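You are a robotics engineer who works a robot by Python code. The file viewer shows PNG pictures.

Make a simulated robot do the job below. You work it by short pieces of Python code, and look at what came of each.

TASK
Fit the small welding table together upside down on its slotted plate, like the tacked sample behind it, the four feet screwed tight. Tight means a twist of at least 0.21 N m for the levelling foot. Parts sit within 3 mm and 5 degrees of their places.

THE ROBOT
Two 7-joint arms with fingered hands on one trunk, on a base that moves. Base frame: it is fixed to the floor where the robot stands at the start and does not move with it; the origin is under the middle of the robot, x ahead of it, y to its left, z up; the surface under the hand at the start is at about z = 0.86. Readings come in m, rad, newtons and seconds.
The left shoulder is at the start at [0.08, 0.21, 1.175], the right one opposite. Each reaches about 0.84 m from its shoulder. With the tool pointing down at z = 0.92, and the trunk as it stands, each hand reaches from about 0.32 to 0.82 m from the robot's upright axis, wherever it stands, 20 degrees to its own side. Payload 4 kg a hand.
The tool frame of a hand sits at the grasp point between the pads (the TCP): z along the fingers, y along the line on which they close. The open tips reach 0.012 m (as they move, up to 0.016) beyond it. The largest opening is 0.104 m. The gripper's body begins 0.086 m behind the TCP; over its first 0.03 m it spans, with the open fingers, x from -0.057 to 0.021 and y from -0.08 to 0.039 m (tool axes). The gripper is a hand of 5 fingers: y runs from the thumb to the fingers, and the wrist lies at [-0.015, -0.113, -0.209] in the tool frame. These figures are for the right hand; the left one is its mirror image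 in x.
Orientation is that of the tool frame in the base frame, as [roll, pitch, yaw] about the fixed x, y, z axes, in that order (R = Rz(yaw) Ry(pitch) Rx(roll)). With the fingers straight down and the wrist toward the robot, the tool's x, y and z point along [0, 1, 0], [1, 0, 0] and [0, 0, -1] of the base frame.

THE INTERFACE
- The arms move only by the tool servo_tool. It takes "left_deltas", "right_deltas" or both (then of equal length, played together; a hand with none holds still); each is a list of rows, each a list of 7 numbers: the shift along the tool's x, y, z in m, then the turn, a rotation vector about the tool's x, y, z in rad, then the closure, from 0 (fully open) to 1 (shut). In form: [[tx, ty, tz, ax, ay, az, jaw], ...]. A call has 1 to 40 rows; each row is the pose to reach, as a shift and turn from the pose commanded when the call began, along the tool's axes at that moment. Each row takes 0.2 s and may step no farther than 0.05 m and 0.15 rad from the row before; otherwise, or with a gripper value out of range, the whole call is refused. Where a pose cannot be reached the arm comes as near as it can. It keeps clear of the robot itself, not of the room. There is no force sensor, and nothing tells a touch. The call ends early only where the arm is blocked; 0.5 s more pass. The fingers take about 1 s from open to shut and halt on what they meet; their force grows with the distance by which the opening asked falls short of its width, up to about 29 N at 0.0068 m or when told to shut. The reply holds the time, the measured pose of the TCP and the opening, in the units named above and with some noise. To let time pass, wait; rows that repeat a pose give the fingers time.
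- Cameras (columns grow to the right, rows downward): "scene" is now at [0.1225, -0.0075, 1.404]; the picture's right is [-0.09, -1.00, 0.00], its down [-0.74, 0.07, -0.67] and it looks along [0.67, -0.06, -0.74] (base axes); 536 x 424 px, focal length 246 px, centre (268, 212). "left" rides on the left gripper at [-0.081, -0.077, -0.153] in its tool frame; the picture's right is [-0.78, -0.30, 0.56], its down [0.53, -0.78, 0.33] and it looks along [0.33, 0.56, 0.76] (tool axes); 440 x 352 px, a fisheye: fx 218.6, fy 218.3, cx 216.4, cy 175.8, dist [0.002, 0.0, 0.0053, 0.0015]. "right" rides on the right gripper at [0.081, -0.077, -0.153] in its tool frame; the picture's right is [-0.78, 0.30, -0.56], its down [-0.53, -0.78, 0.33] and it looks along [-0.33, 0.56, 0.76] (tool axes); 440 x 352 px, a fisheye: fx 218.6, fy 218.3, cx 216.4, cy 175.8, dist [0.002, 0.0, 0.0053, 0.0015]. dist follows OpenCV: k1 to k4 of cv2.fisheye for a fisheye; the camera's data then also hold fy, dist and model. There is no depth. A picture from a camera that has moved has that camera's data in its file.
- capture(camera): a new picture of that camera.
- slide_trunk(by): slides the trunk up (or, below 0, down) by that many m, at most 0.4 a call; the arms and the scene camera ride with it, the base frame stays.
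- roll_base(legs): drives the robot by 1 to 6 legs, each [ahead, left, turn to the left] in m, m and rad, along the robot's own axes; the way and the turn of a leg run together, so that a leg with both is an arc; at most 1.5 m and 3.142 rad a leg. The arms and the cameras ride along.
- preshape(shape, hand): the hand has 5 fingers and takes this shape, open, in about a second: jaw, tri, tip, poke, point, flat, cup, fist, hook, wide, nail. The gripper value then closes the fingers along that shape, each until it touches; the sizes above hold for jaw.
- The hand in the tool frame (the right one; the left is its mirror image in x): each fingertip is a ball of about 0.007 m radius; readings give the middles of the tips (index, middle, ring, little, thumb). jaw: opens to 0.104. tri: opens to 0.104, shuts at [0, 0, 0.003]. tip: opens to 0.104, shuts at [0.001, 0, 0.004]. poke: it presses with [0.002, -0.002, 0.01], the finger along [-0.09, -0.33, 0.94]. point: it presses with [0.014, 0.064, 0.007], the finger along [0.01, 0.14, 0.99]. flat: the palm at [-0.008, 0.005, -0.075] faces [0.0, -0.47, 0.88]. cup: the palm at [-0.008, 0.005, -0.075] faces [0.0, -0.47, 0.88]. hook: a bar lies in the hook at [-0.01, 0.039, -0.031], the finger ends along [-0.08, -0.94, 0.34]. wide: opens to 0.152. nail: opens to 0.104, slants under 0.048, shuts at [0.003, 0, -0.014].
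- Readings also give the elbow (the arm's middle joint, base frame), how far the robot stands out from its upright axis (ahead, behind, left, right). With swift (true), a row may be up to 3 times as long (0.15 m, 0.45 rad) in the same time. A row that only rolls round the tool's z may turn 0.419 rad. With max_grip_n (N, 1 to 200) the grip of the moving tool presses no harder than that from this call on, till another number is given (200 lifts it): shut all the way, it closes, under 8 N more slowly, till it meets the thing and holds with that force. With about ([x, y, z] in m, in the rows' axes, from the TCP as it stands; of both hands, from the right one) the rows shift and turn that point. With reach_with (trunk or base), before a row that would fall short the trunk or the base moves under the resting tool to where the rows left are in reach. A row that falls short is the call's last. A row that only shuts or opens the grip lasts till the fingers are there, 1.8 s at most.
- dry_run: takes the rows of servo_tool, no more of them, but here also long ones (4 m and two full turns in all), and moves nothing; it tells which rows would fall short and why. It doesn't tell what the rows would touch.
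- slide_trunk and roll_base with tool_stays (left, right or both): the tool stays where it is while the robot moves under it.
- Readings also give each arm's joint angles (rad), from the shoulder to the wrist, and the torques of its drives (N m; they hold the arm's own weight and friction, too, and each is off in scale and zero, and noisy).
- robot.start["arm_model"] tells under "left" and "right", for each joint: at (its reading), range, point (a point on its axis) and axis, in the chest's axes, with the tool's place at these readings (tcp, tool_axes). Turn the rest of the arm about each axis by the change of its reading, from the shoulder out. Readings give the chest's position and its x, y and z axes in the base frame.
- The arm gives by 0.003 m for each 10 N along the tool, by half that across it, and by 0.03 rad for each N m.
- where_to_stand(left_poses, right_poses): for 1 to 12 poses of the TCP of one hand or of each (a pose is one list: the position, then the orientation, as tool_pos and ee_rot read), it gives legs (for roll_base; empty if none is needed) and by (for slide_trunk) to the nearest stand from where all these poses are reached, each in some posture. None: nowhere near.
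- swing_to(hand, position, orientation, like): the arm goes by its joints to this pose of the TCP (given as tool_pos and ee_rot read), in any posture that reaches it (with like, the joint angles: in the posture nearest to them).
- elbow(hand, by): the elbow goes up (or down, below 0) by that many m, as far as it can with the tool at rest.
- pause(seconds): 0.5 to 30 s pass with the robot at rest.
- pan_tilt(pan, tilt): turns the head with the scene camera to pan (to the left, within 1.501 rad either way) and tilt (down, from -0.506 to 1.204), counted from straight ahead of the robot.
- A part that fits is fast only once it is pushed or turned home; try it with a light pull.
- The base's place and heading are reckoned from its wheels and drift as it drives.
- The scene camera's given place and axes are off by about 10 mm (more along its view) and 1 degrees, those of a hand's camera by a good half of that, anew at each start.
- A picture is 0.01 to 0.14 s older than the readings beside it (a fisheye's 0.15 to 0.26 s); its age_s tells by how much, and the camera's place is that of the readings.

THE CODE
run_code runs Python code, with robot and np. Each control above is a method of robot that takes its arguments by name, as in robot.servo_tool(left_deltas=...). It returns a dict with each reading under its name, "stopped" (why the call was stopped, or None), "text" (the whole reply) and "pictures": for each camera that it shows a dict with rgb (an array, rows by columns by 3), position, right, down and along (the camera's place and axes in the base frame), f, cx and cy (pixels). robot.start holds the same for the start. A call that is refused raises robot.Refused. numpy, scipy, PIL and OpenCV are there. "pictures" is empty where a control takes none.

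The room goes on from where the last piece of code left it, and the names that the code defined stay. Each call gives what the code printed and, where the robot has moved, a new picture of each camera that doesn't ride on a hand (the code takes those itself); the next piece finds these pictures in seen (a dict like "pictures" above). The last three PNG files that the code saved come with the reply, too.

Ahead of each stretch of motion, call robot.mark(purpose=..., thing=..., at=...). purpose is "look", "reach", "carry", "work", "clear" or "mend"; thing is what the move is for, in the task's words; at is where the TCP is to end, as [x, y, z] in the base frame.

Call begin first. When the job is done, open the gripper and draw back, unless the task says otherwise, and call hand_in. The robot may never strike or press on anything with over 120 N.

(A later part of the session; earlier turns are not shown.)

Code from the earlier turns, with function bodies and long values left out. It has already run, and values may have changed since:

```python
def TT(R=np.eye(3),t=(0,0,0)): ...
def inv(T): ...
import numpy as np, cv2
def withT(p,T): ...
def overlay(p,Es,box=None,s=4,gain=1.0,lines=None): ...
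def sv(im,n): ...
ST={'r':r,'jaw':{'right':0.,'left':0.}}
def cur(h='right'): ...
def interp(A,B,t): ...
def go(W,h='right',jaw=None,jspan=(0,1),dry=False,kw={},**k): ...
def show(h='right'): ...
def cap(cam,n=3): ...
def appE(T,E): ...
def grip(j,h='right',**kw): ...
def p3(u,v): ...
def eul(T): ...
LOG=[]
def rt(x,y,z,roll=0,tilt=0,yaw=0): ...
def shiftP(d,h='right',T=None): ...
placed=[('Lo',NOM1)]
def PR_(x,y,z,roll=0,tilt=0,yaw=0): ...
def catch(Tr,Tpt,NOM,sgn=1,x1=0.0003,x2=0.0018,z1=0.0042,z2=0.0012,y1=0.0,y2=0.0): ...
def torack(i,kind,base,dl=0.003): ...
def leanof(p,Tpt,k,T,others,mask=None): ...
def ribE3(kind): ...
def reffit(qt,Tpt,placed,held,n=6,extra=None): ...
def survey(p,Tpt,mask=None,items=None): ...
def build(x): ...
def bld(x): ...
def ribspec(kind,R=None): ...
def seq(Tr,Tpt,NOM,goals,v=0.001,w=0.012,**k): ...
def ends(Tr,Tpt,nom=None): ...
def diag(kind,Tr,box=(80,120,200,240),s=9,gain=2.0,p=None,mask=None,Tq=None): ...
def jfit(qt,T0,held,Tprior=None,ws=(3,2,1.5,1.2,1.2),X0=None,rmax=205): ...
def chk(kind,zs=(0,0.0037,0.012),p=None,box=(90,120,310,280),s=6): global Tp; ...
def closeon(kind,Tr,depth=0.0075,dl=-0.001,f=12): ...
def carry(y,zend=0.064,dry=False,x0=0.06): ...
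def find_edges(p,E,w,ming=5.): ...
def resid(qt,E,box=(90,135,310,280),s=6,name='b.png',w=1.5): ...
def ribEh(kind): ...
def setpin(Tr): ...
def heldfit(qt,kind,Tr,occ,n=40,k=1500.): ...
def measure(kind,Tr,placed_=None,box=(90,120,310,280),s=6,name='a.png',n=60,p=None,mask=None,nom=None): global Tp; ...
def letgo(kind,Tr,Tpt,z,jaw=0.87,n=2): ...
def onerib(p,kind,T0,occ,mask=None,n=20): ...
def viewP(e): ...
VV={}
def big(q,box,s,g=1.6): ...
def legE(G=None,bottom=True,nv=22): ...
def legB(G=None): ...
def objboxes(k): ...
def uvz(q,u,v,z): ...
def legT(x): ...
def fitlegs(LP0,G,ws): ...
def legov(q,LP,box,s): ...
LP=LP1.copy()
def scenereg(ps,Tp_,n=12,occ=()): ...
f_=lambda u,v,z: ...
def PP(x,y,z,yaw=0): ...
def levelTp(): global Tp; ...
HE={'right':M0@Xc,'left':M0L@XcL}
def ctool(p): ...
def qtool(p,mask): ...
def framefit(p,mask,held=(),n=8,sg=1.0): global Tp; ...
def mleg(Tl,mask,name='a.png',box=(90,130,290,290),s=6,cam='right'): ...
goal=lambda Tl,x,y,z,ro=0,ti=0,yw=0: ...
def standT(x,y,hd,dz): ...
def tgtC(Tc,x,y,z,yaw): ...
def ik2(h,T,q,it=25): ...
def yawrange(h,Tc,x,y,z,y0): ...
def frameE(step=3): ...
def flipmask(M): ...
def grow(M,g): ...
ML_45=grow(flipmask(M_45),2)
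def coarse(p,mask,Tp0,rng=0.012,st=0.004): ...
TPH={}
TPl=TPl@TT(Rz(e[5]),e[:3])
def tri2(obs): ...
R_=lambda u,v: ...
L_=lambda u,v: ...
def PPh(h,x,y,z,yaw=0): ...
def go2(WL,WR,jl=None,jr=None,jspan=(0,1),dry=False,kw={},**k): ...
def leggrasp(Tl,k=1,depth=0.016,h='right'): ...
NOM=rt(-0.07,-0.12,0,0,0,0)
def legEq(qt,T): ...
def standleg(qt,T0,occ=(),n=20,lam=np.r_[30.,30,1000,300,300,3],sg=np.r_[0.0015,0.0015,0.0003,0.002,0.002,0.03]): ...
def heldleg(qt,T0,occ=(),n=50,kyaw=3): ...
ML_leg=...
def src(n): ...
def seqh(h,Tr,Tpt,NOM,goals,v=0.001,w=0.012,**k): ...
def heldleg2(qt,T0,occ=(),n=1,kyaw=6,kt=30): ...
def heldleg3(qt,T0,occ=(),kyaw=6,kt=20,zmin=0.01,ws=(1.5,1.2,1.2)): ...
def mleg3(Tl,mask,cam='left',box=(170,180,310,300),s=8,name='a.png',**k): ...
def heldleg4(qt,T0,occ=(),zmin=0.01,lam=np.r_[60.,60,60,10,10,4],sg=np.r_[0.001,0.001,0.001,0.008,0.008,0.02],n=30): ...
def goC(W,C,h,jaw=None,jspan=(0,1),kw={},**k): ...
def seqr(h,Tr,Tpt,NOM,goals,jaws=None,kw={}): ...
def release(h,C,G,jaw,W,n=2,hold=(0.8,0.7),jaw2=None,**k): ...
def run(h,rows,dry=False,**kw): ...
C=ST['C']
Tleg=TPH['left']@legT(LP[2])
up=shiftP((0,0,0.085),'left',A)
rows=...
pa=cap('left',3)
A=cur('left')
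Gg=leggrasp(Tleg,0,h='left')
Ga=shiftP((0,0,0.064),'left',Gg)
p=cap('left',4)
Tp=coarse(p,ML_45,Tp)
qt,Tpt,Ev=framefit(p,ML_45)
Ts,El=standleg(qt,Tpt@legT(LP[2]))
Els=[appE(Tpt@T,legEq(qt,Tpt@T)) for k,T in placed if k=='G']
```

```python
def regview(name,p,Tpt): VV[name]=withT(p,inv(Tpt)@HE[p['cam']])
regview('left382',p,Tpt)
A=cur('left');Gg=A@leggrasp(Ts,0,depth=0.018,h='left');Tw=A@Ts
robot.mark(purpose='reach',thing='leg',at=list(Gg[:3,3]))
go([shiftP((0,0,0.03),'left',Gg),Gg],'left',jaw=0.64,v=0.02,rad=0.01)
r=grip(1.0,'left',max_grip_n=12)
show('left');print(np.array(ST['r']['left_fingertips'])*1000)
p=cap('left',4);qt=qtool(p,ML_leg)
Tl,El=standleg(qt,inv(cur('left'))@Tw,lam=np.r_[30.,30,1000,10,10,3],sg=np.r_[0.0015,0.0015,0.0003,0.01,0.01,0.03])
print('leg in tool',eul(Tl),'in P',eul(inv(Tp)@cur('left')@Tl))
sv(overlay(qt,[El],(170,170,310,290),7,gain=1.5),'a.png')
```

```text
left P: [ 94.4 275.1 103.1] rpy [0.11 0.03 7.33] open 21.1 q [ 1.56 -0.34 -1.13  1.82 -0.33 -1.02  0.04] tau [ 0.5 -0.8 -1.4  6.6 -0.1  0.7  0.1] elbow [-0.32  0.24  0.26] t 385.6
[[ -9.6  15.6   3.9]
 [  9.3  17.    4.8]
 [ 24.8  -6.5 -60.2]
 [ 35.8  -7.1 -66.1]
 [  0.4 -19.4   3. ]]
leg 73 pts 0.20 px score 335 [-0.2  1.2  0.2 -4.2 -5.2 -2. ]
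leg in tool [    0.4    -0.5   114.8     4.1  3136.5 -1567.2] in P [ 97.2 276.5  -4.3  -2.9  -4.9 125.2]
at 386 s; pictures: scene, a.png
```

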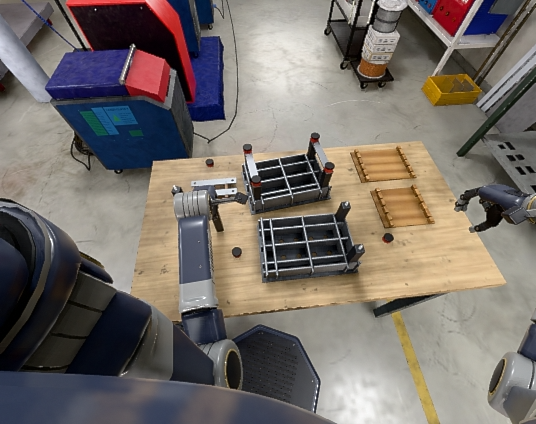

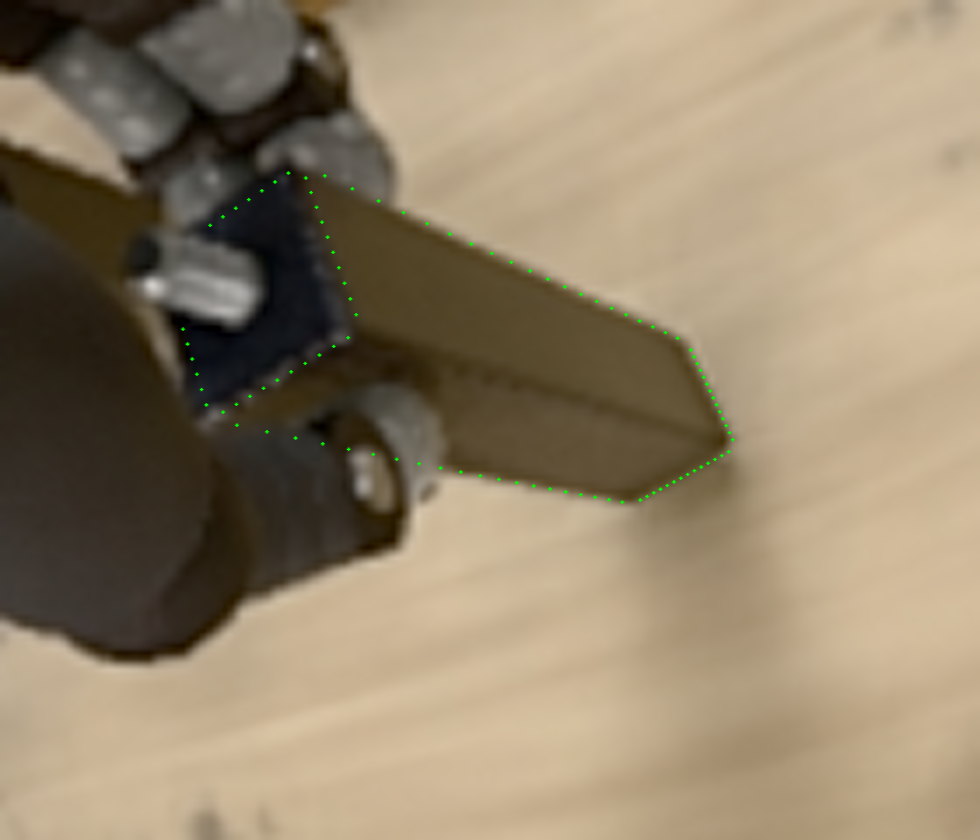

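```python
NOM=rt(0.07,0.12,0,0,0,0)
A=cur('left');G=goal(Tl,-0.002,-0.002,0.065)
robot.mark(purpose='carry',thing='leg',at=list(goal(Tl,0,0,0)[:3,3]))
W=[shiftP((0,0,0.077),'left',A),shiftP((0,0.01,0.008),'left',G),G]
print(go(W,'left',dry=True,v=0.025,rad=0.03)[:60])
go(W,'left',v=0.025,rad=0.03)
show('left')
Tn,Tpt=mleg3(Tl,ML_leg,box=(170,170,330,310),s=7)
```

```text
every row is in reach
left fingertips at the last pose, as n
left P: [ 65.4 116.1 170.4] rpy [0.29 0.21 0.34] open 20.1 q [ 0.67  0.37 -1.29  1.83 -0.19 -1.6   1.01] tau [ 0.3  7.2  2.4  5.9 -0.8  0.5  0.1] elbow [-0.16  0.38  0.26] t 388.3
leg (np.float64(176.32817371329236), 33, np.float64(0.14262857447474242)) moved in hand [-1.  -0.5  0.  -9.2 13.5 17.8]
frame 1360 pts 0.18 px [-0.6 -3.9 -7.5 -5.8 -1.2 -2.2]
old LEG vs place [-4.5  0.2 62.5  7.5 -2.9  2.8] top [ -4.9  -0.8 190.9]
new LEG vs place [-7.  -1.4 62.5 -1.7 10.4 20.6] top [ -5.6  -1.2 190.9]
at 388 s; pictures: scene, a.png
```

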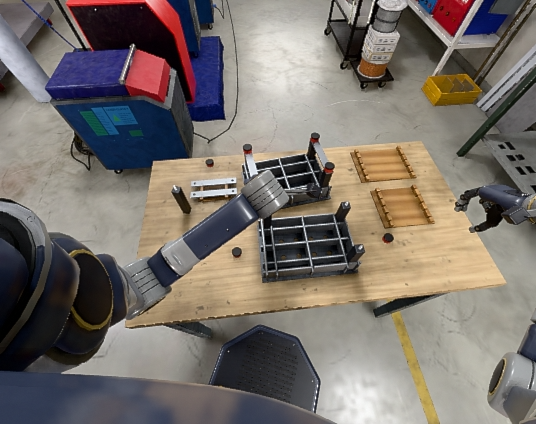

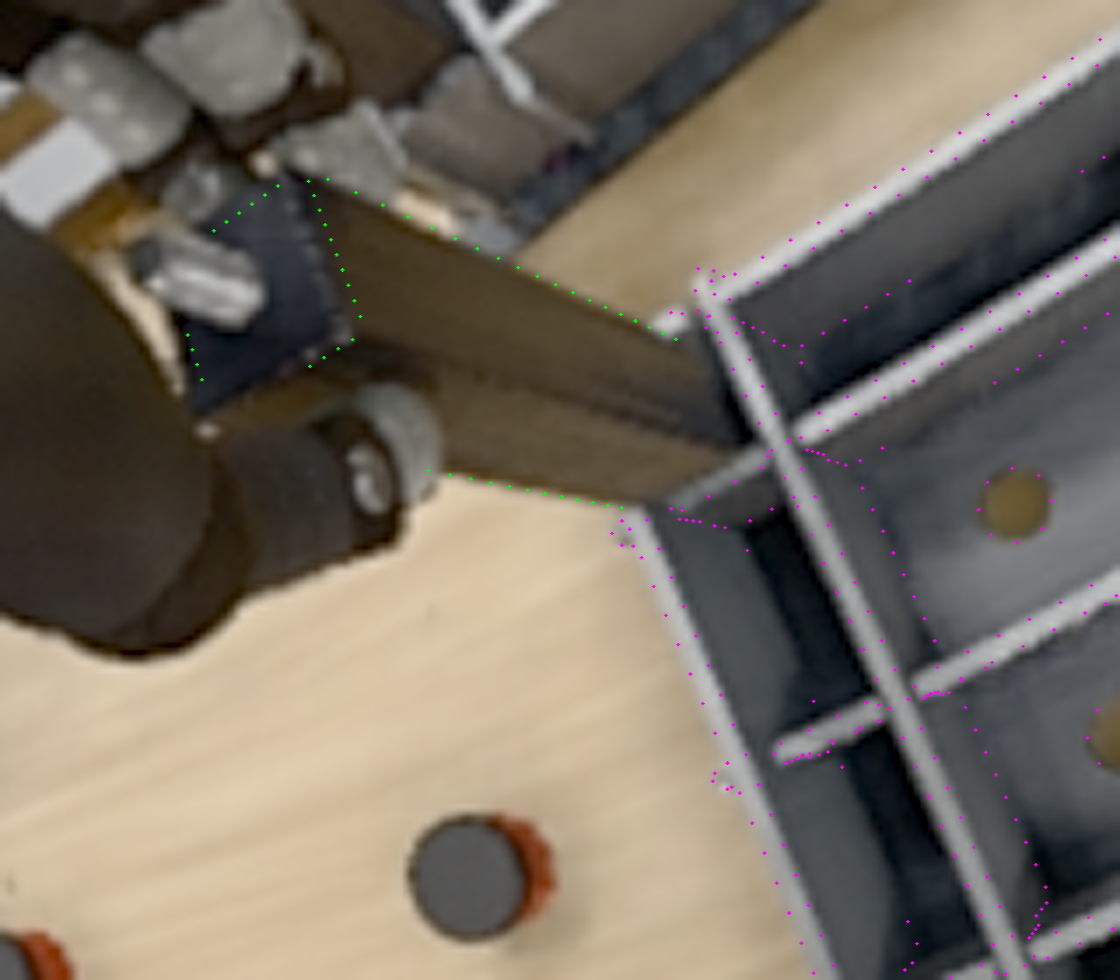

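```python
regview('left388',LOG[-1][0],Tpt)
Tl=interp(Tl,Tn,0.4)
g=[(-0.004,-0.002,0.062),(-0.003,-0.003,0.061),(-0.003,-0.003,0.059),(-0.003,-0.003,0.056),(-0.003,-0.003,0.053),(-0.003,-0.003,0.051),(-0.003,-0.003,0.0505)]
seqr('left',Tl,Tpt,NOM,g)
Tn,Tpt=mleg3(Tl,ML_leg,box=(185,185,305,275),s=9)
p=LOG[-1][0];qt=qtool(p,ML_leg)
sv(overlay(qt,[appE(Tl,legEq(qt,Tl)),appE(Tn,legEq(qt,Tn))],(235,200,295,260),16,gain=2),'b.png')
```

```text
asked [-2.3  2.2 12.  -2.5 -3.8  9.9] got [-1.9  3.1 11.6 -1.1  2.  11. ] F [-0.5  0.5  1.7]
leg (np.float64(141.7729703444272), 29, np.float64(0.21530447684772042)) moved in hand [ -0.6  -0.2   0.  -11.3   9.   13.1]
frame 1274 pts 0.19 px [-1.1 -1.7 -7.7 -8.1 -3.1 -1.8]
old LEG vs place [-3.5 -4.2 51.1  6.5  4.9  0.3] top [ -2.9  -5.  179.5]
new LEG vs place [-5.1 -5.7 51.1 -4.8 13.8 13.4] top [ -3.3  -5.1 179.5]
at 390 s; pictures: scene, a.png, b.png
```

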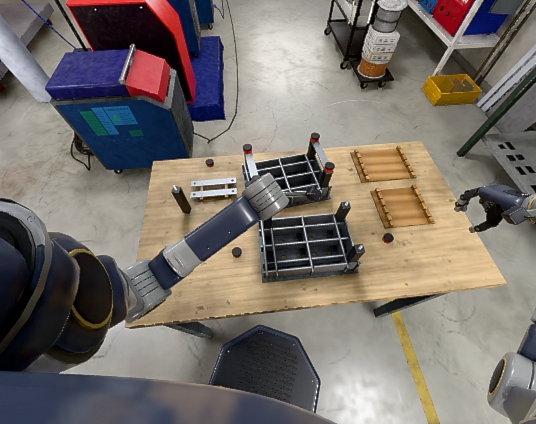

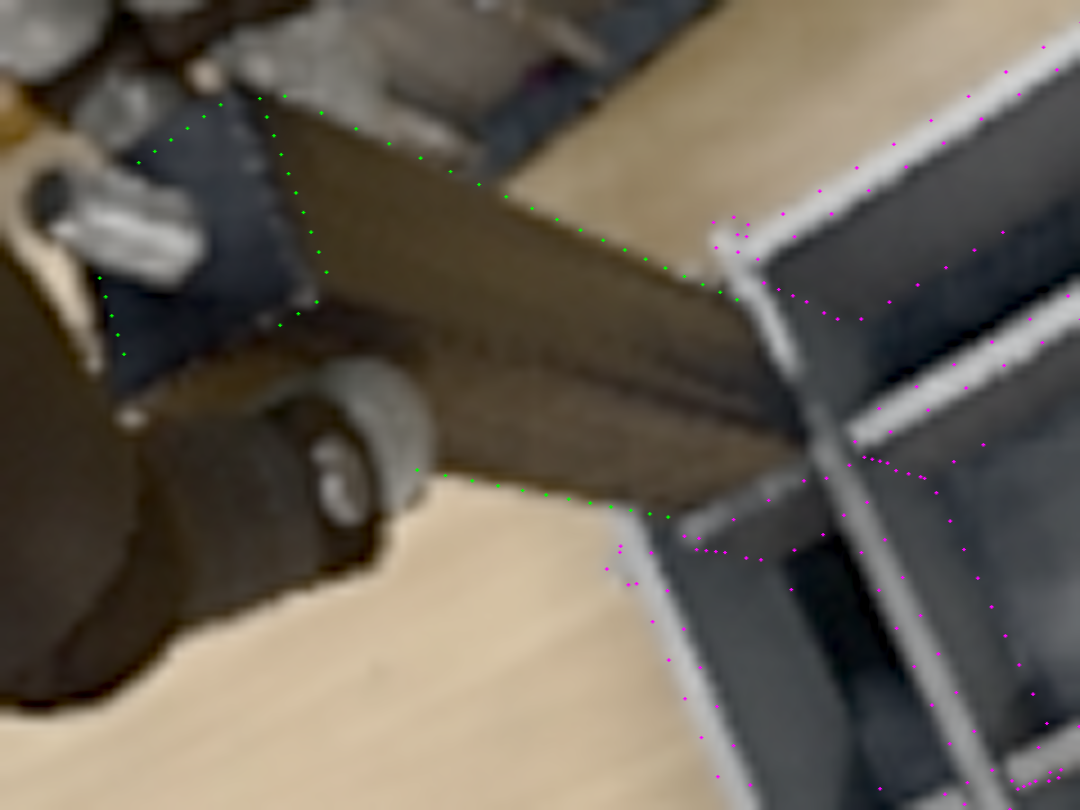

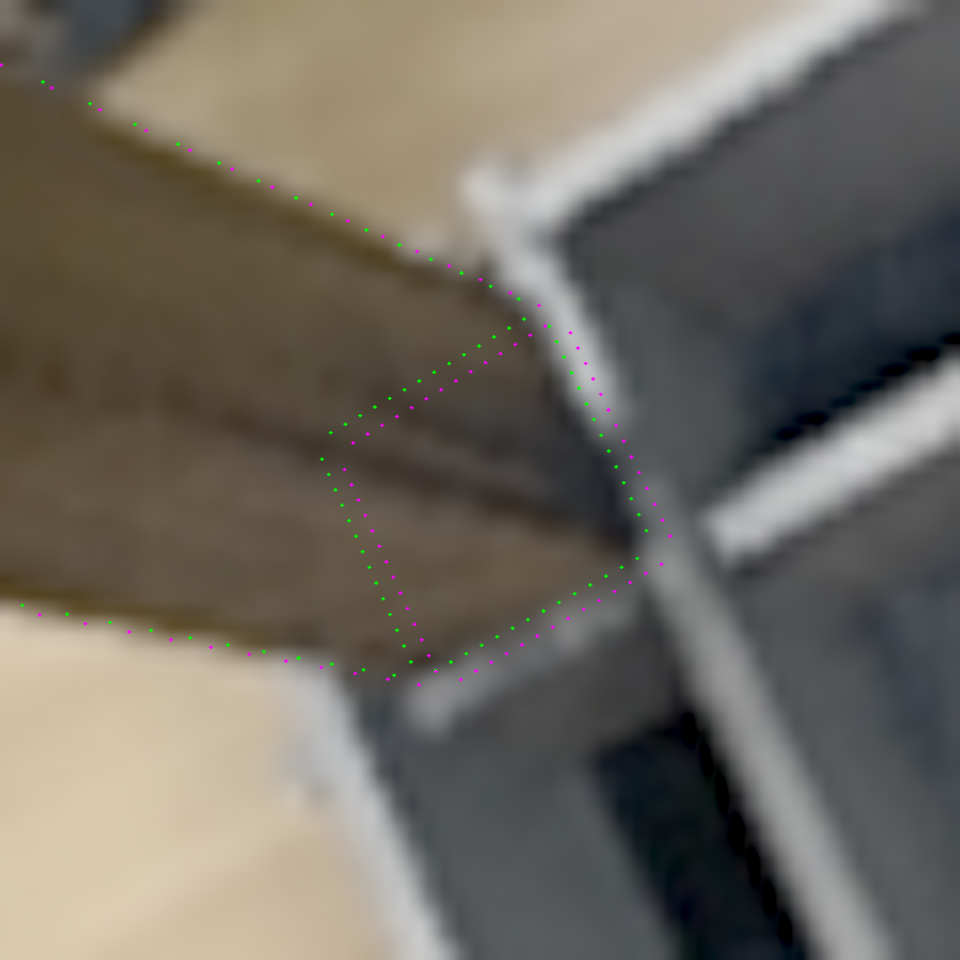

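```python
g=[(-0.001,-0.0012,0.051),(0.001,0.0011,0.0505),(0.0012,0.0013,0.050),(0.0012,0.0013,0.048),(0.0012,0.0013,0.0455),(0.0012,0.0013,0.043),(0.001,0.001,0.0405),(0.001,0.001,0.039)]
seqr('left',Tl,Tpt,NOM,g)
Tn,Tpt=mleg3(Tl,ML_leg,box=(185,185,305,275),s=9,zmin=0.02)
```

```text
asked [ 5.8  4.  12.1 -4.9 -6.5  0.3] got [ 5.5  3.6 12.5 -5.2 -8.   7. ] F [ 0.8 -0.3 -1.3]
leg (np.float64(145.00153566586906), 29, np.float64(0.13237053951891453)) moved in hand [ -0.7  -0.3   0.  -15.   16.6  15.9]
frame 1203 pts 0.19 px [-1.2 -2.1 -8.9 -8.2 -2.8 -2. ]
old LEG vs place [ 1.9  1.  39.9 -1.6 -0.7 -8. ] top [  1.8   1.2 168.3]
new LEG vs place [ -0.6  -1.1  39.9 -16.6  16.    7.8] top [  1.4   1.1 168.3]
at 392 s; pictures: scene, a.png
```

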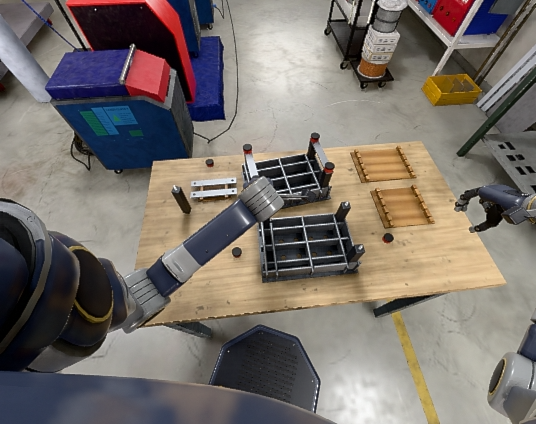

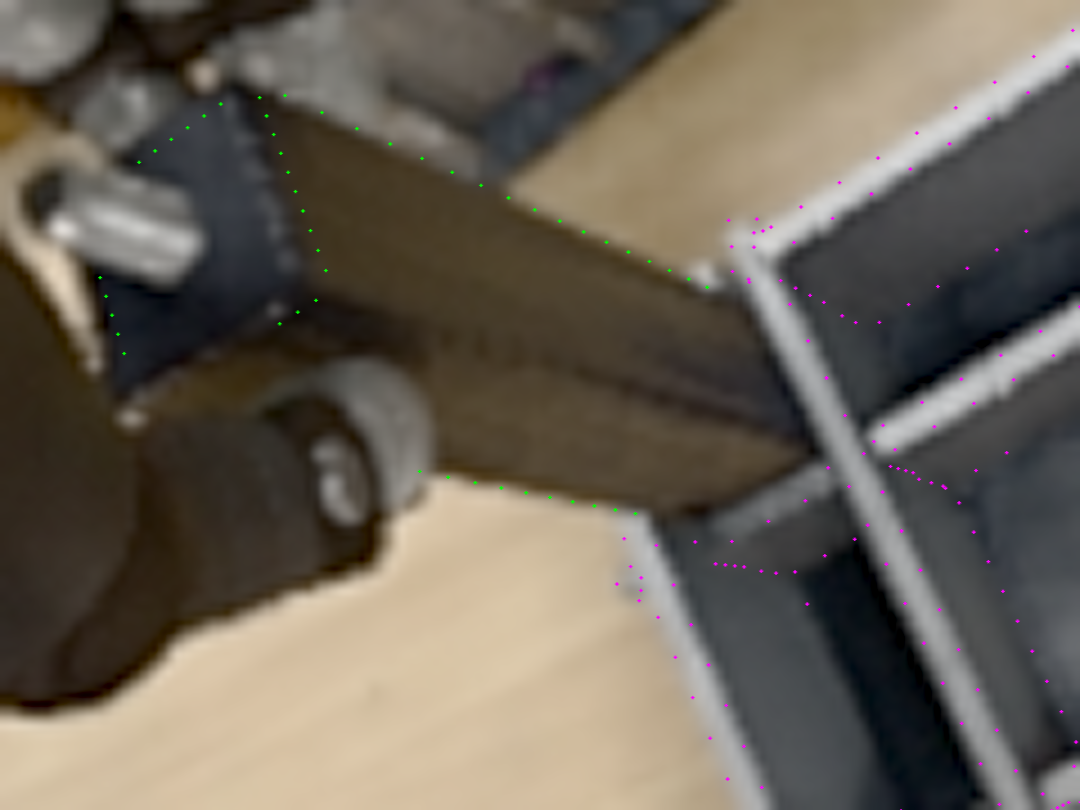

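```python
zs=[0.037,0.033,0.027,0.021,0.015,0.009,0.005,0.002,0.0]
xs=np.interp(zs,[0,0.02,0.04],[0.0003,0.0005,0.0015])
g=[(x,0.6*x,z) for x,z in zip(xs,zs)]
seqr('left',Tl,Tpt,NOM,g)
Tn,Tpt=mleg3(Tl,ML_leg,box=(175,185,305,275),s=8,zmin=0.055)
```

```text
asked [-1.2 -1.6 39.9  0.7  1.6 -8. ] got [-2.2 -1.  38.3 -0.  -1.  -8. ] F [-1.   0.  -0.9]
leg (np.float64(91.55908142913614), 18, np.float64(0.041153752709767864)) moved in hand [-0.5 -0.1  0.   0.4  9.8  6.4]
frame 1054 pts 0.18 px [-0.5 -1.5 -7.  -6.5 -3.5 -2.4]
old LEG vs place [ 0.5 -0.6  0.9 -0.6 -0.5  0.3] top [  0.5  -0.5 129.3]
new LEG vs place [-1.1 -0.7  0.9 -0.3  9.3  6.7] top [  0.1  -0.7 129.3]
at 394 s; pictures: scene, a.png
```

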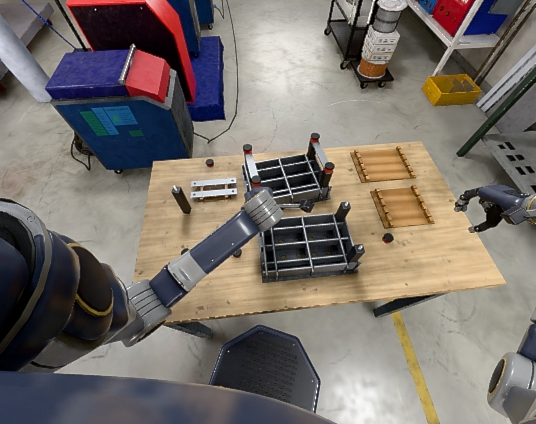

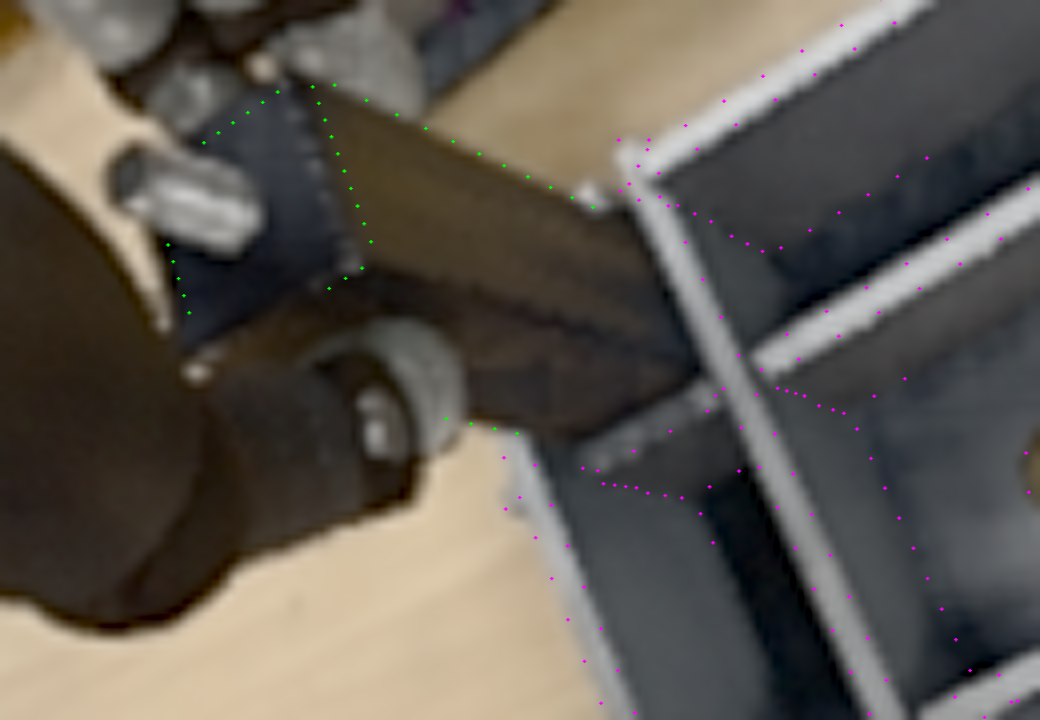

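```python
A=cur('left');C=ST['C']
Tleg=TPH['left']@legT(LP[3])
up=shiftP((0,0,0.07),'left',A)
for k in (0,3):
    Gg=leggrasp(Tleg,k,h='left');Ga=shiftP((0,0,0.064),'left',Gg)
    print(k,eul(inv(TPH['left'])@Gg))
    print(go([up,Ga,Gg],'left',dry=True,v=0.048,w=0.145)[:300])
    print(go([up,Ga,Gg,Ga,PPh('left',-0.07,0.12,0.182,-np.pi/2),PPh('left',-0.07,0.12,0.115,-np.pi/2)],'left',dry=True,v=0.048,w=0.145)[:300])
```

```text
0 [  185.1   391.6   111.4     0.  -3141.6 -2014.2]
every row is in reach
left fingertips at the last pose, as now bent (base frame): [[0.591, -0.519, 0.971], [0.581, -0.534, 0.971], [0.589, -0.559, 1.04], [0.582, -0.569, 1.046], [0.615, -0.547, 0.972]]
every row is in reach
left fingertips at the last pose, as now bent (base frame): [[0.909, -0.298, 0.975], [0.891, -0.295, 0.975], [0.872, -0.313, 1.044], [0.86, -0.311, 1.05], [0.894, -0.331, 0.976]]
3 [  183.7   390.4   111.4     0.  -3141.6  2698.2]
every row is in reach
left fingertips at the last pose, as now bent (base frame): [[0.618, -0.527, 0.971], [0.603, -0.517, 0.971], [0.578, -0.525, 1.04], [0.568, -0.518, 1.046], [0.59, -0.55, 0.972]]
every row is in reach
left fingertips at the last pose, as now bent (base frame): [[0.909, -0.298, 0.975], [0.891, -0.295, 0.975], [0.872, -0.313, 1.044], [0.86, -0.311, 1.05], [0.894, -0.331, 0.976]]
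at 394 s; pictures: scene
```

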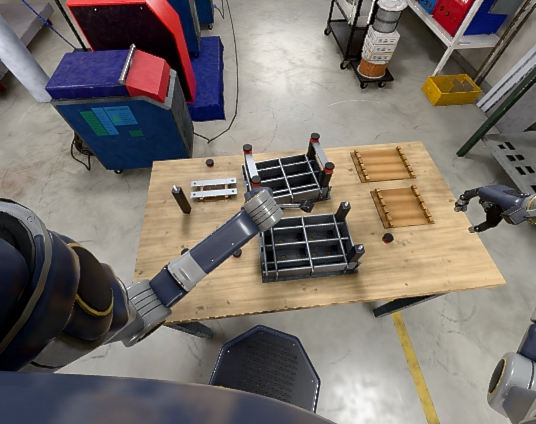

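```python
Gg=leggrasp(Tleg,0,h='left');Ga=shiftP((0,0,0.064),'left',Gg)
up=shiftP((0,0,0.066),'left',A)
robot.mark(purpose='clear',thing='leg',at=list(up[:3,3]))
rows,_=release('left',C,shiftP((0,0,-0.0005),'left',C),0.58,[up],n=1,hold=(0.68,),v=0.025,w=0.12,rad=0.02)
run('left',rows)
pa=cap('left',3)
placed.append(('G',NOM.copy()))
qt,Tpt,Ev=framefit(pa,ML_45);regview('left397',pa,Tpt)
Ts,El=standleg(qt,Tpt@NOM,[(Tpt@T,objboxes(k)) for k,T in placed[:-1]],lam=np.r_[300.,300,300,30,30,3],sg=np.r_[0.0005,0.0005,0.001,0.005,0.005,0.03])
print(eul(inv(Tpt@NOM)@Ts))
sv(overlay(qt,[El,Ev[::2]],(170,170,330,310),6,gain=1.5),'b.png')
robot.mark(purpose='reach',thing='leg',at=list(Gg[:3,3]))
A=cur('left')
go([shiftP((0.0,0.03,0.012),'left',A),shiftP((-0.012,-0.03,0.008),'left',Ga),Ga],'left',jaw=0.56,v=0.035,w=0.12,rad=0.03)
show('left')
p=cap('left',4)
Tp=TPH['left'].copy()
Tp=coarse(p,ML_45,Tp)
qt,Tpt,Ev=framefit(p,ML_45)
Ts,El=standleg(qt,Tpt@legT(LP[3]))
print('leg4 in P',eul(inv(Tpt)@Ts))
Els=[appE(Tpt@T,legEq(qt,Tpt@T)) for k,T in placed if k=='G']
sv(overlay(qt,[El,Ev[::2]]+Els,(150,60,440,330),4,gain=1.3),'a.png')
```

```text
frame 1332 pts 0.19 px [-0.8 -2.6 -3.5 -9.1 -4.7 -3.9]
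leg 46 pts 0.24 px score 186 [-0.4 -0.2  1.4 -1.4  2.6 33.9]
[-0.4 -0.2  1.4 -1.4  2.6 33.9]
left P: [178.4 391.4 169.3] rpy [ -0.4   -0.26 -24.99] open 45.8 q [ 1.54  0.62 -1.2   1.58  0.81 -1.18 -0.35] tau [0.2 9.  3.2 4.6 0.2 0.7 0.1] elbow [-0.21  0.5   0.3 ] t 399.5
coarse 301 62 0.17
frame 85 pts 0.23 px [-7.8  9.6  0.4 -0.1  2.2 -2.7]
leg 87 pts 0.26 px score 382 [  0.4  -8.1  -0.   -1.7  -0.7 210.9]
leg4 in P [ 180.7  384.2   -4.    -1.7   -0.7 -232.4]
at 399 s; pictures: scene, b.png, a.png
```

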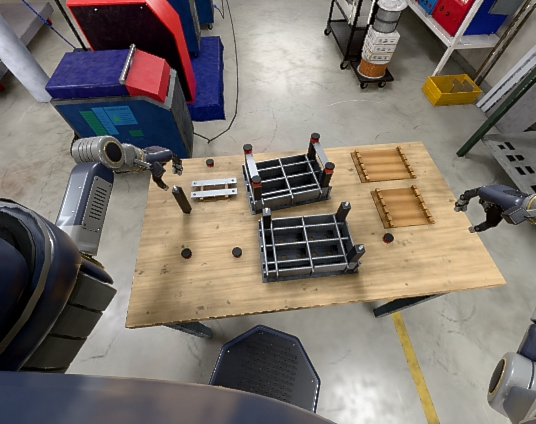

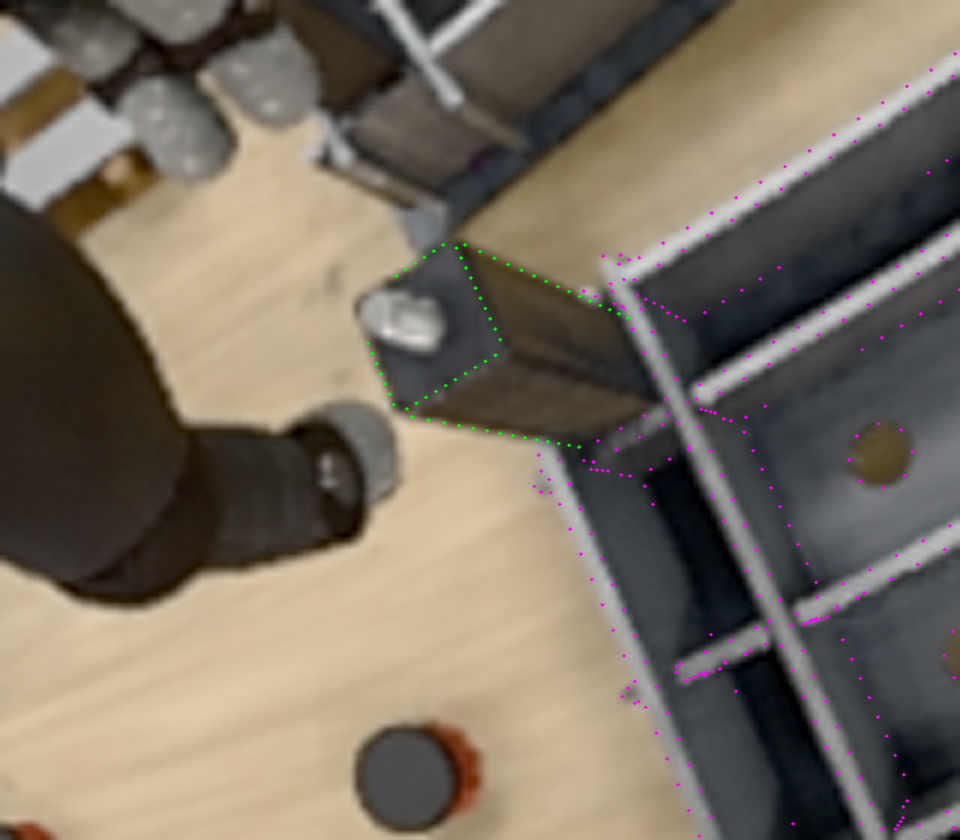

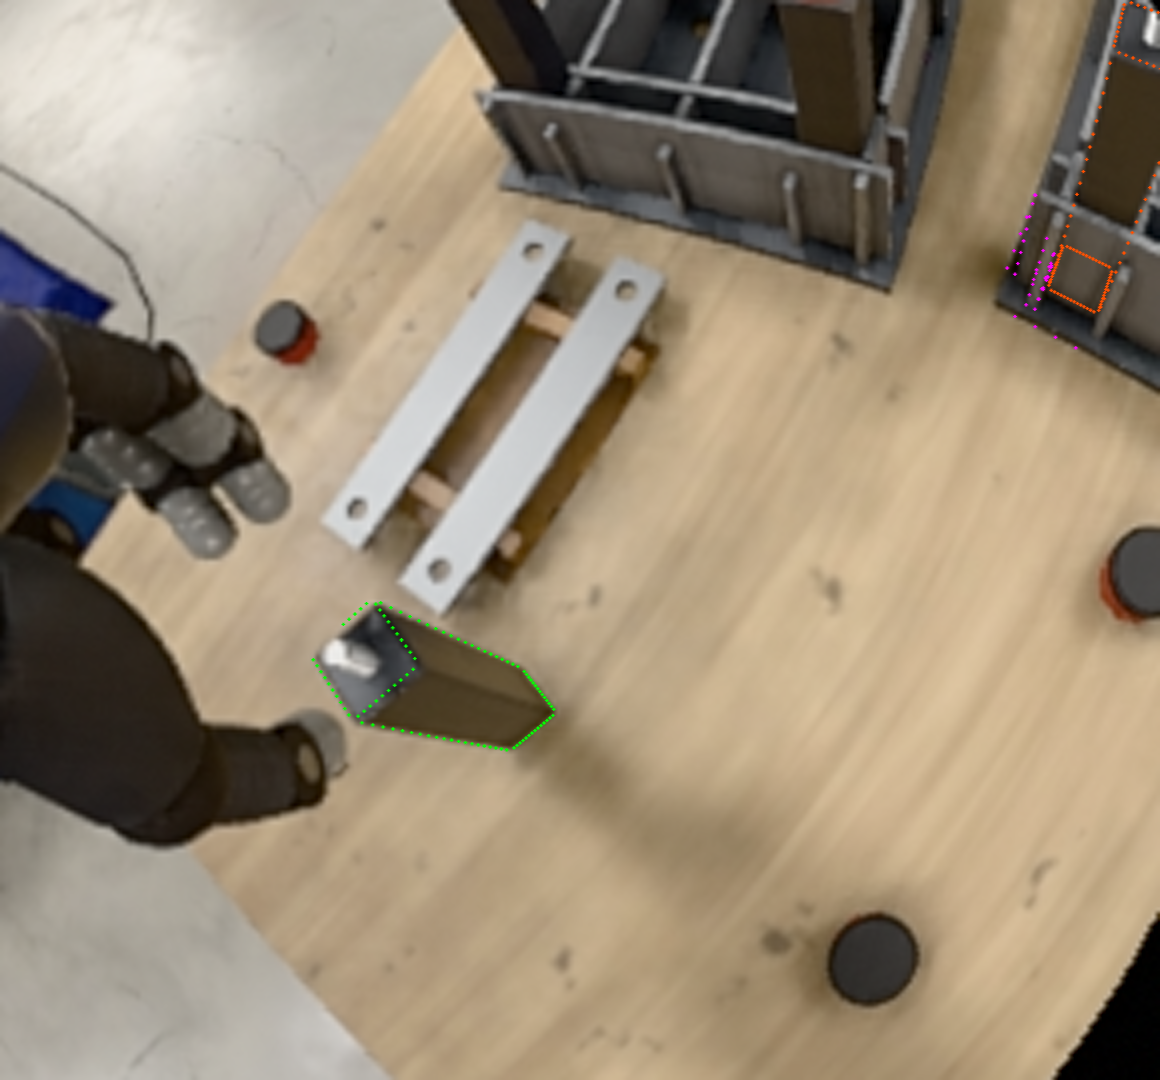

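```python
p4=p;A=cur('left')
for dz in (0,-0.003,-0.006):
    Tq=TT(t=(0,0,dz))@TPH['left'];T0=inv(ctool(p))@Tq
    Ts0=inv(ctool(p))@Tq@legT([0.181,0.391,-0.25])
    Ts,El=standleg(qt,Ts0,n=40,sg=np.r_[0.003,0.003,0.0003,0.002,0.002,0.05],lam=np.r_[10.,10,1000,300,300,2])
    print(dz,'leg4 in P',eul(inv(T0)@Ts),'in tool',eul(Ts))
    if dz==-0.003: Ts4,El4=Ts,El
Ts,El=standleg(qt,Ts4,n=20,sg=np.r_[0.001,0.001,0.003,0.002,0.002,0.03],lam=np.r_[10.,10,10,300,300,2]);print('free z',eul(Ts))
sv(overlay(qt,[El4,El],(215,195,305,260),12,gain=1.5),'a.png')
```

```text
leg 91 pts 0.19 px score 434 [-2.   4.9 -0.  -0.6 -1.3 23. ]
0 leg4 in P [ 180.3  396.2   -4.    -0.6   -1.3 -227. ] in tool [    0.6    -4.5   175.7    -3.2 -3139.5 -1784.9]
leg 91 pts 0.23 px score 411 [-1.2  5.3  0.1 -0.3 -0.5 19.9]
-0.003 leg4 in P [ 181.2  396.5   -3.9   -0.3   -0.5 -230.1] in tool [    1.2    -3.9   178.5    -3.5 -3138.6 -1781.8]
leg 93 pts 0.24 px score 410 [-0.6  5.8  0.  -0.5 -1.1 -1.6]
-0.006 leg4 in P [ 181.9  396.8   -4.    -0.5   -1.1 -251.6] in tool [    1.8    -3.4   181.6    -3.2 -3139.1 -1760.3]
leg 92 pts 0.20 px score 434 [-0.7 -0.5  2.7 -0.5 -1.2  4.7]
free z [    0.6    -4.5   175.8    -3.  -3139.8 -1786.5]
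at 399 s; pictures: a.png
```

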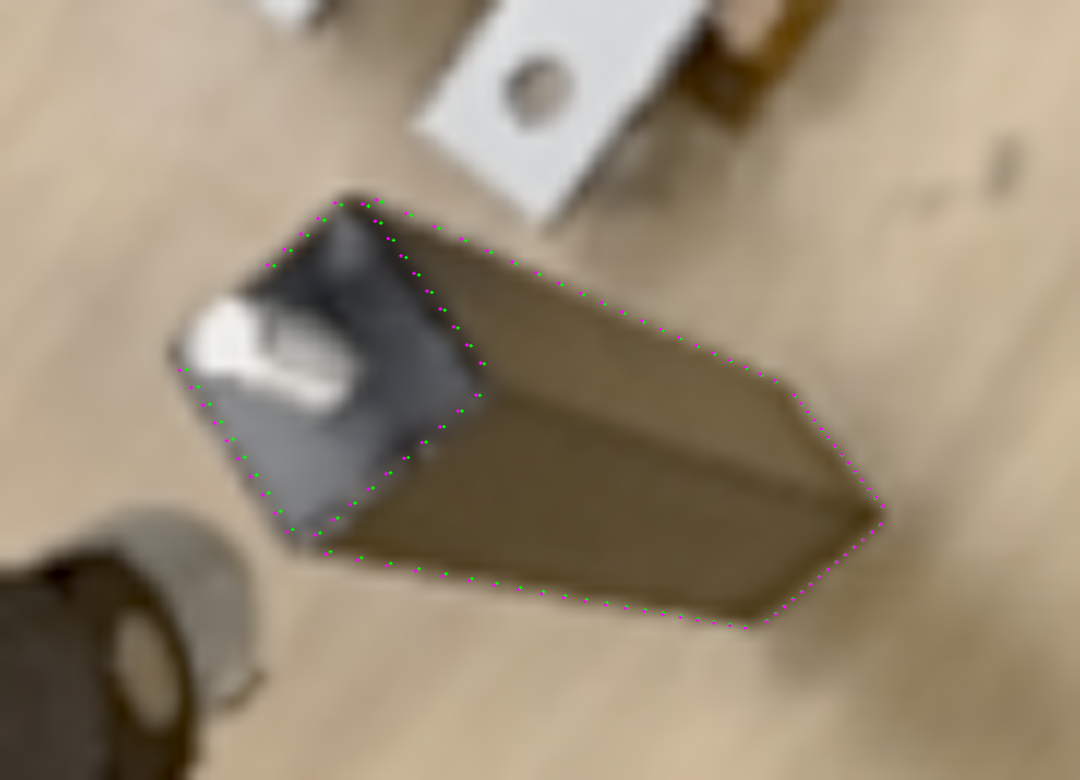

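```python
Tp=TPH['left'].copy()
Ts=interp(Ts,Ts4,0.3)
A=cur('left');Gg=A@leggrasp(Ts,0,depth=0.018,h='left');Tw=A@Ts
robot.mark(purpose='reach',thing='leg',at=list(Gg[:3,3]))
go([shiftP((0,0,0.034),'left',Gg),Gg],'left',jaw=0.64,jspan=(0.4,1),v=0.02,rad=0.01)
r=grip(1.0,'left',max_grip_n=12)
show('left');print(np.array(ST['r']['left_fingertips'])*1000)
p=cap('left',4);qt=qtool(p,ML_leg)
Tl,El=standleg(qt,inv(cur('left'))@Tw,lam=np.r_[30.,30,100,10,10,3],sg=np.r_[0.0015,0.0015,0.001,0.01,0.01,0.03])
print('leg in tool',eul(Tl),'in P',eul(inv(Tp)@cur('left')@Tl))
sv(overlay(qt,[El],(170,170,310,290),7,gain=1.5),'a.png')
```

```text
off target (tool axes) [-0.0021  0.0003  0.0003  0.0025 -0.0033  0.0083]
left P: [176.4 391.1 105.5] rpy [ -0.46  -0.03 -13.19] open 17.5 q [ 1.57  0.45 -1.23  1.51  0.56 -1.03 -0.21] tau [0.8 7.1 2.8 5.8 0.2 0.7 0.1] elbow [-0.23  0.46  0.27] t 403.3
[[ -8.6  15.4   4.4]
 [  8.   15.2   4.3]
 [ 24.6  -6.7 -59.5]
 [ 36.2  -8.1 -65.8]
 [ -0.3 -20.5   2.7]]
leg 79 pts 0.11 px score 403 [ -0.1  -1.   -0.4  -3.1 -12.7 -23.4]
leg in tool [    0.9    -1.7   113.2    -0.2  3128.7 -1555.7] in P [ 180.   394.1   -3.2   -6.2  -10.8 -247. ]
at 403 s; pictures: scene, a.png
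```

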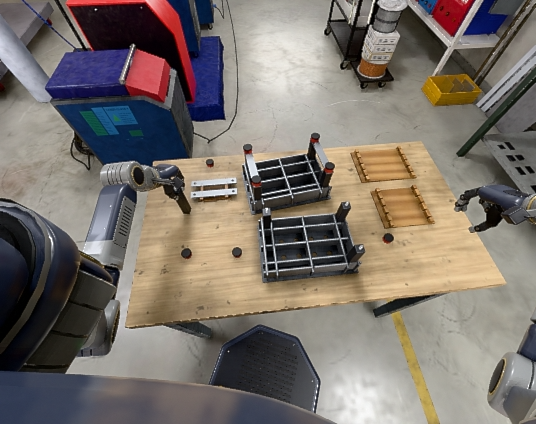

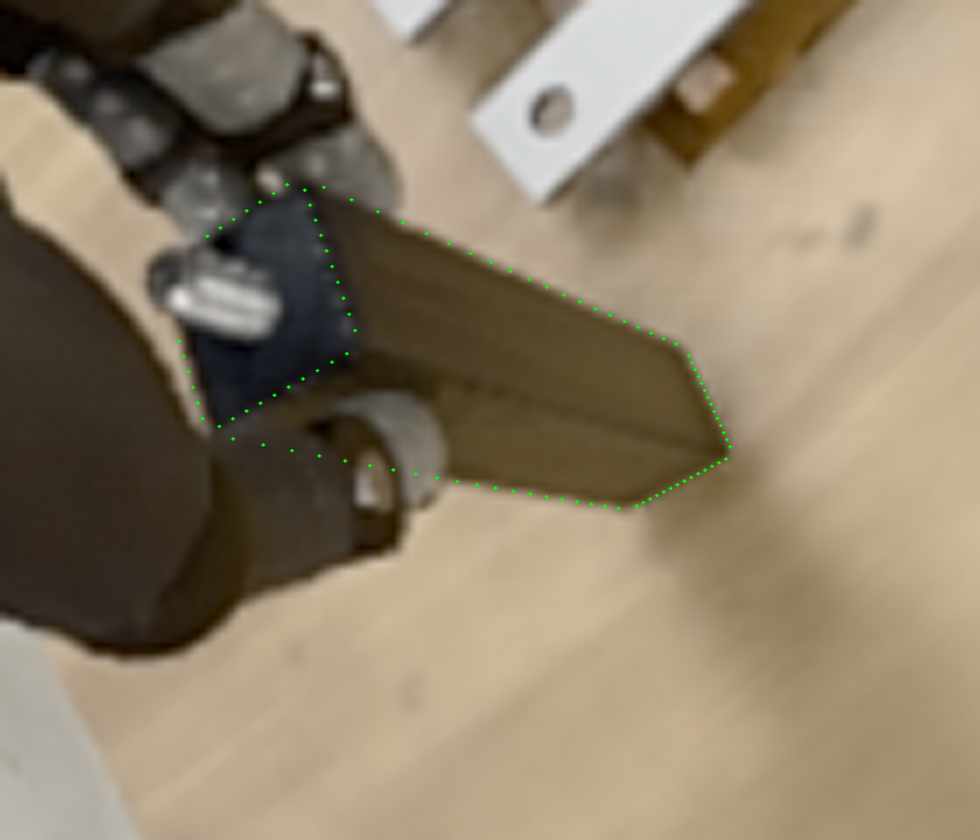

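```python
pl4=p
Tl=Tl@rt(0,0,0,0,0,np.pi/2);print(eul(Tl))
NOM=rt(-0.07,0.12,0,0,0,0)
Tp=TPl@rt(0.001,-0.005,-0.006)
A=cur('left');G=goal(Tl,0.002,-0.002,0.066)
robot.mark(purpose='carry',thing='leg',at=list(goal(Tl,0,0,0)[:3,3]))
W=[shiftP((0,0,0.05),'left',A),shiftP((0,0,0.012),'left',interp(A,G,0.0)@np.eye(4)) ,G]
M=interp(A,G,0.75);M[:3,3]+=TPl[:3,2]*(0.008+0.25*(G[2,3]-A[2,3]))
W=[shiftP((-0.003,0,0.045),'left',A),M,G]
print(go(W,'left',dry=True,v=0.032,rad=0.035)[:60])
go(W,'left',v=0.032,rad=0.035)
show('left')
p=cap('left',3);Tp=coarse(p,ML_leg,Tp,rng=0.008)
Tn,Tpt=mleg3(Tl,ML_leg,box=(170,170,330,310),s=7)
```

```text
[    0.9    -1.7   113.2    12.9  3141.3 -3126.5]
every row is in reach
left fingertips at the last pose, as n
left P: [-66.2 109.5 172.9] rpy [  0.     0.89 -88.48] open 17.1 q [ 1.4   0.47 -1.84  2.03  0.79 -1.32 -0.54] tau [0.7 3.3 2.2 6.2 0.6 0.9 0. ] elbow [-0.2   0.46  0.28] t 407.5
coarse 1322 338 0.38
leg (np.float64(122.56455346192573), 41, np.float64(0.32863446739580016)) moved in hand [ -0.4   0.9   0.   11.5  -2.6 -15.1]
frame 1320 pts 0.29 px [-1.6 -6.6 -8.9 -5.   9.6 -0. ]
old LEG vs place [ 4.3 -2.8 65.4  2.6 -7.9  9.6] top [  3.3  -3.1 193.7]
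new LEG vs place [  4.3  -0.6  65.4  14.3 -10.4  -5.4] top [  2.9  -2.4 193.8]
at 407 s; pictures: scene, a.png
```

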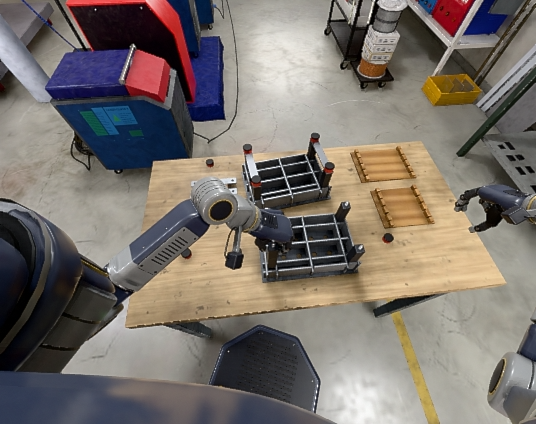

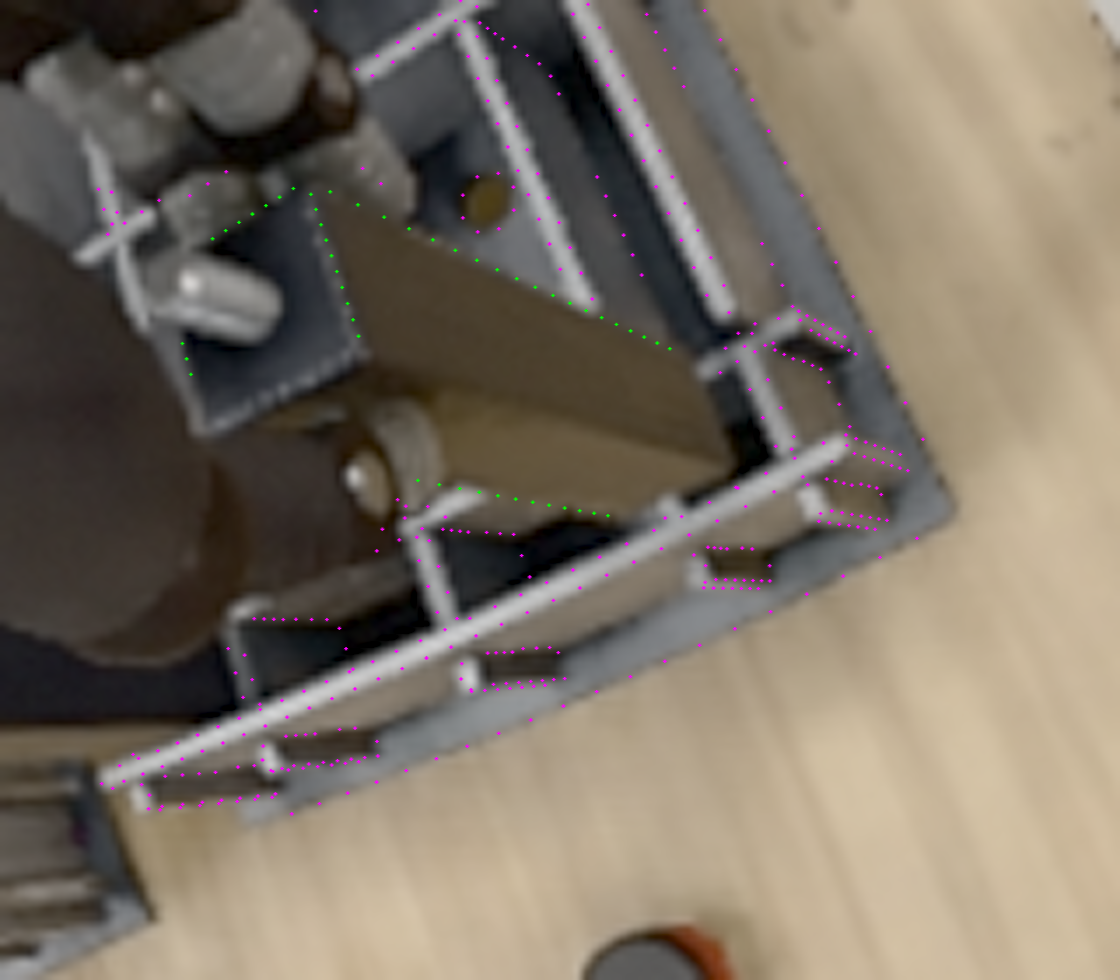

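```python
regview('left407',LOG[-1][0],Tpt)
Tl=interp(Tl,Tn,0.4)
g=[(0.0035,-0.0028,0.064),(0.003,-0.003,0.0615),(0.003,-0.003,0.0585),(0.003,-0.003,0.0555),(0.003,-0.003,0.0528),(0.003,-0.003,0.051),(0.003,-0.003,0.0505)]
seqr('left',Tl,Tpt,NOM,g)
Tn,Tpt=mleg3(Tl,ML_leg,box=(185,185,305,275),s=9)
p=LOG[-1][0];qt=qtool(p,ML_leg)
sv(overlay(qt,[appE(Tl,legEq(qt,Tl)),appE(Tn,legEq(qt,Tn))],(235,200,295,260),14,gain=2),'b.png')
```

```text
asked [-0.4  0.5 14.8 -7.1 -9.   3.6] got [ -0.9   1.   15.1  -8.  -12.8  11.1] F [0.2 0.9 0.2]
leg (np.float64(121.59433372368193), 45, np.float64(0.3460792678032947)) moved in hand [-0.5  0.7 -0.   3.5 -4.3 -7.7]
frame 1229 pts 0.30 px [-1.2 -6.5 -9.  -4.6 11.2 -0.7]
old LEG vs place [ 2.9 -2.  51.7  0.6 -0.5 -4.9] top [  2.9  -2.1 180.1]
new LEG vs place [  2.9  -0.9  51.7   4.   -4.8 -12.5] top [  2.3  -1.4 180.1]
at 409 s; pictures: scene, a.png, b.png
```

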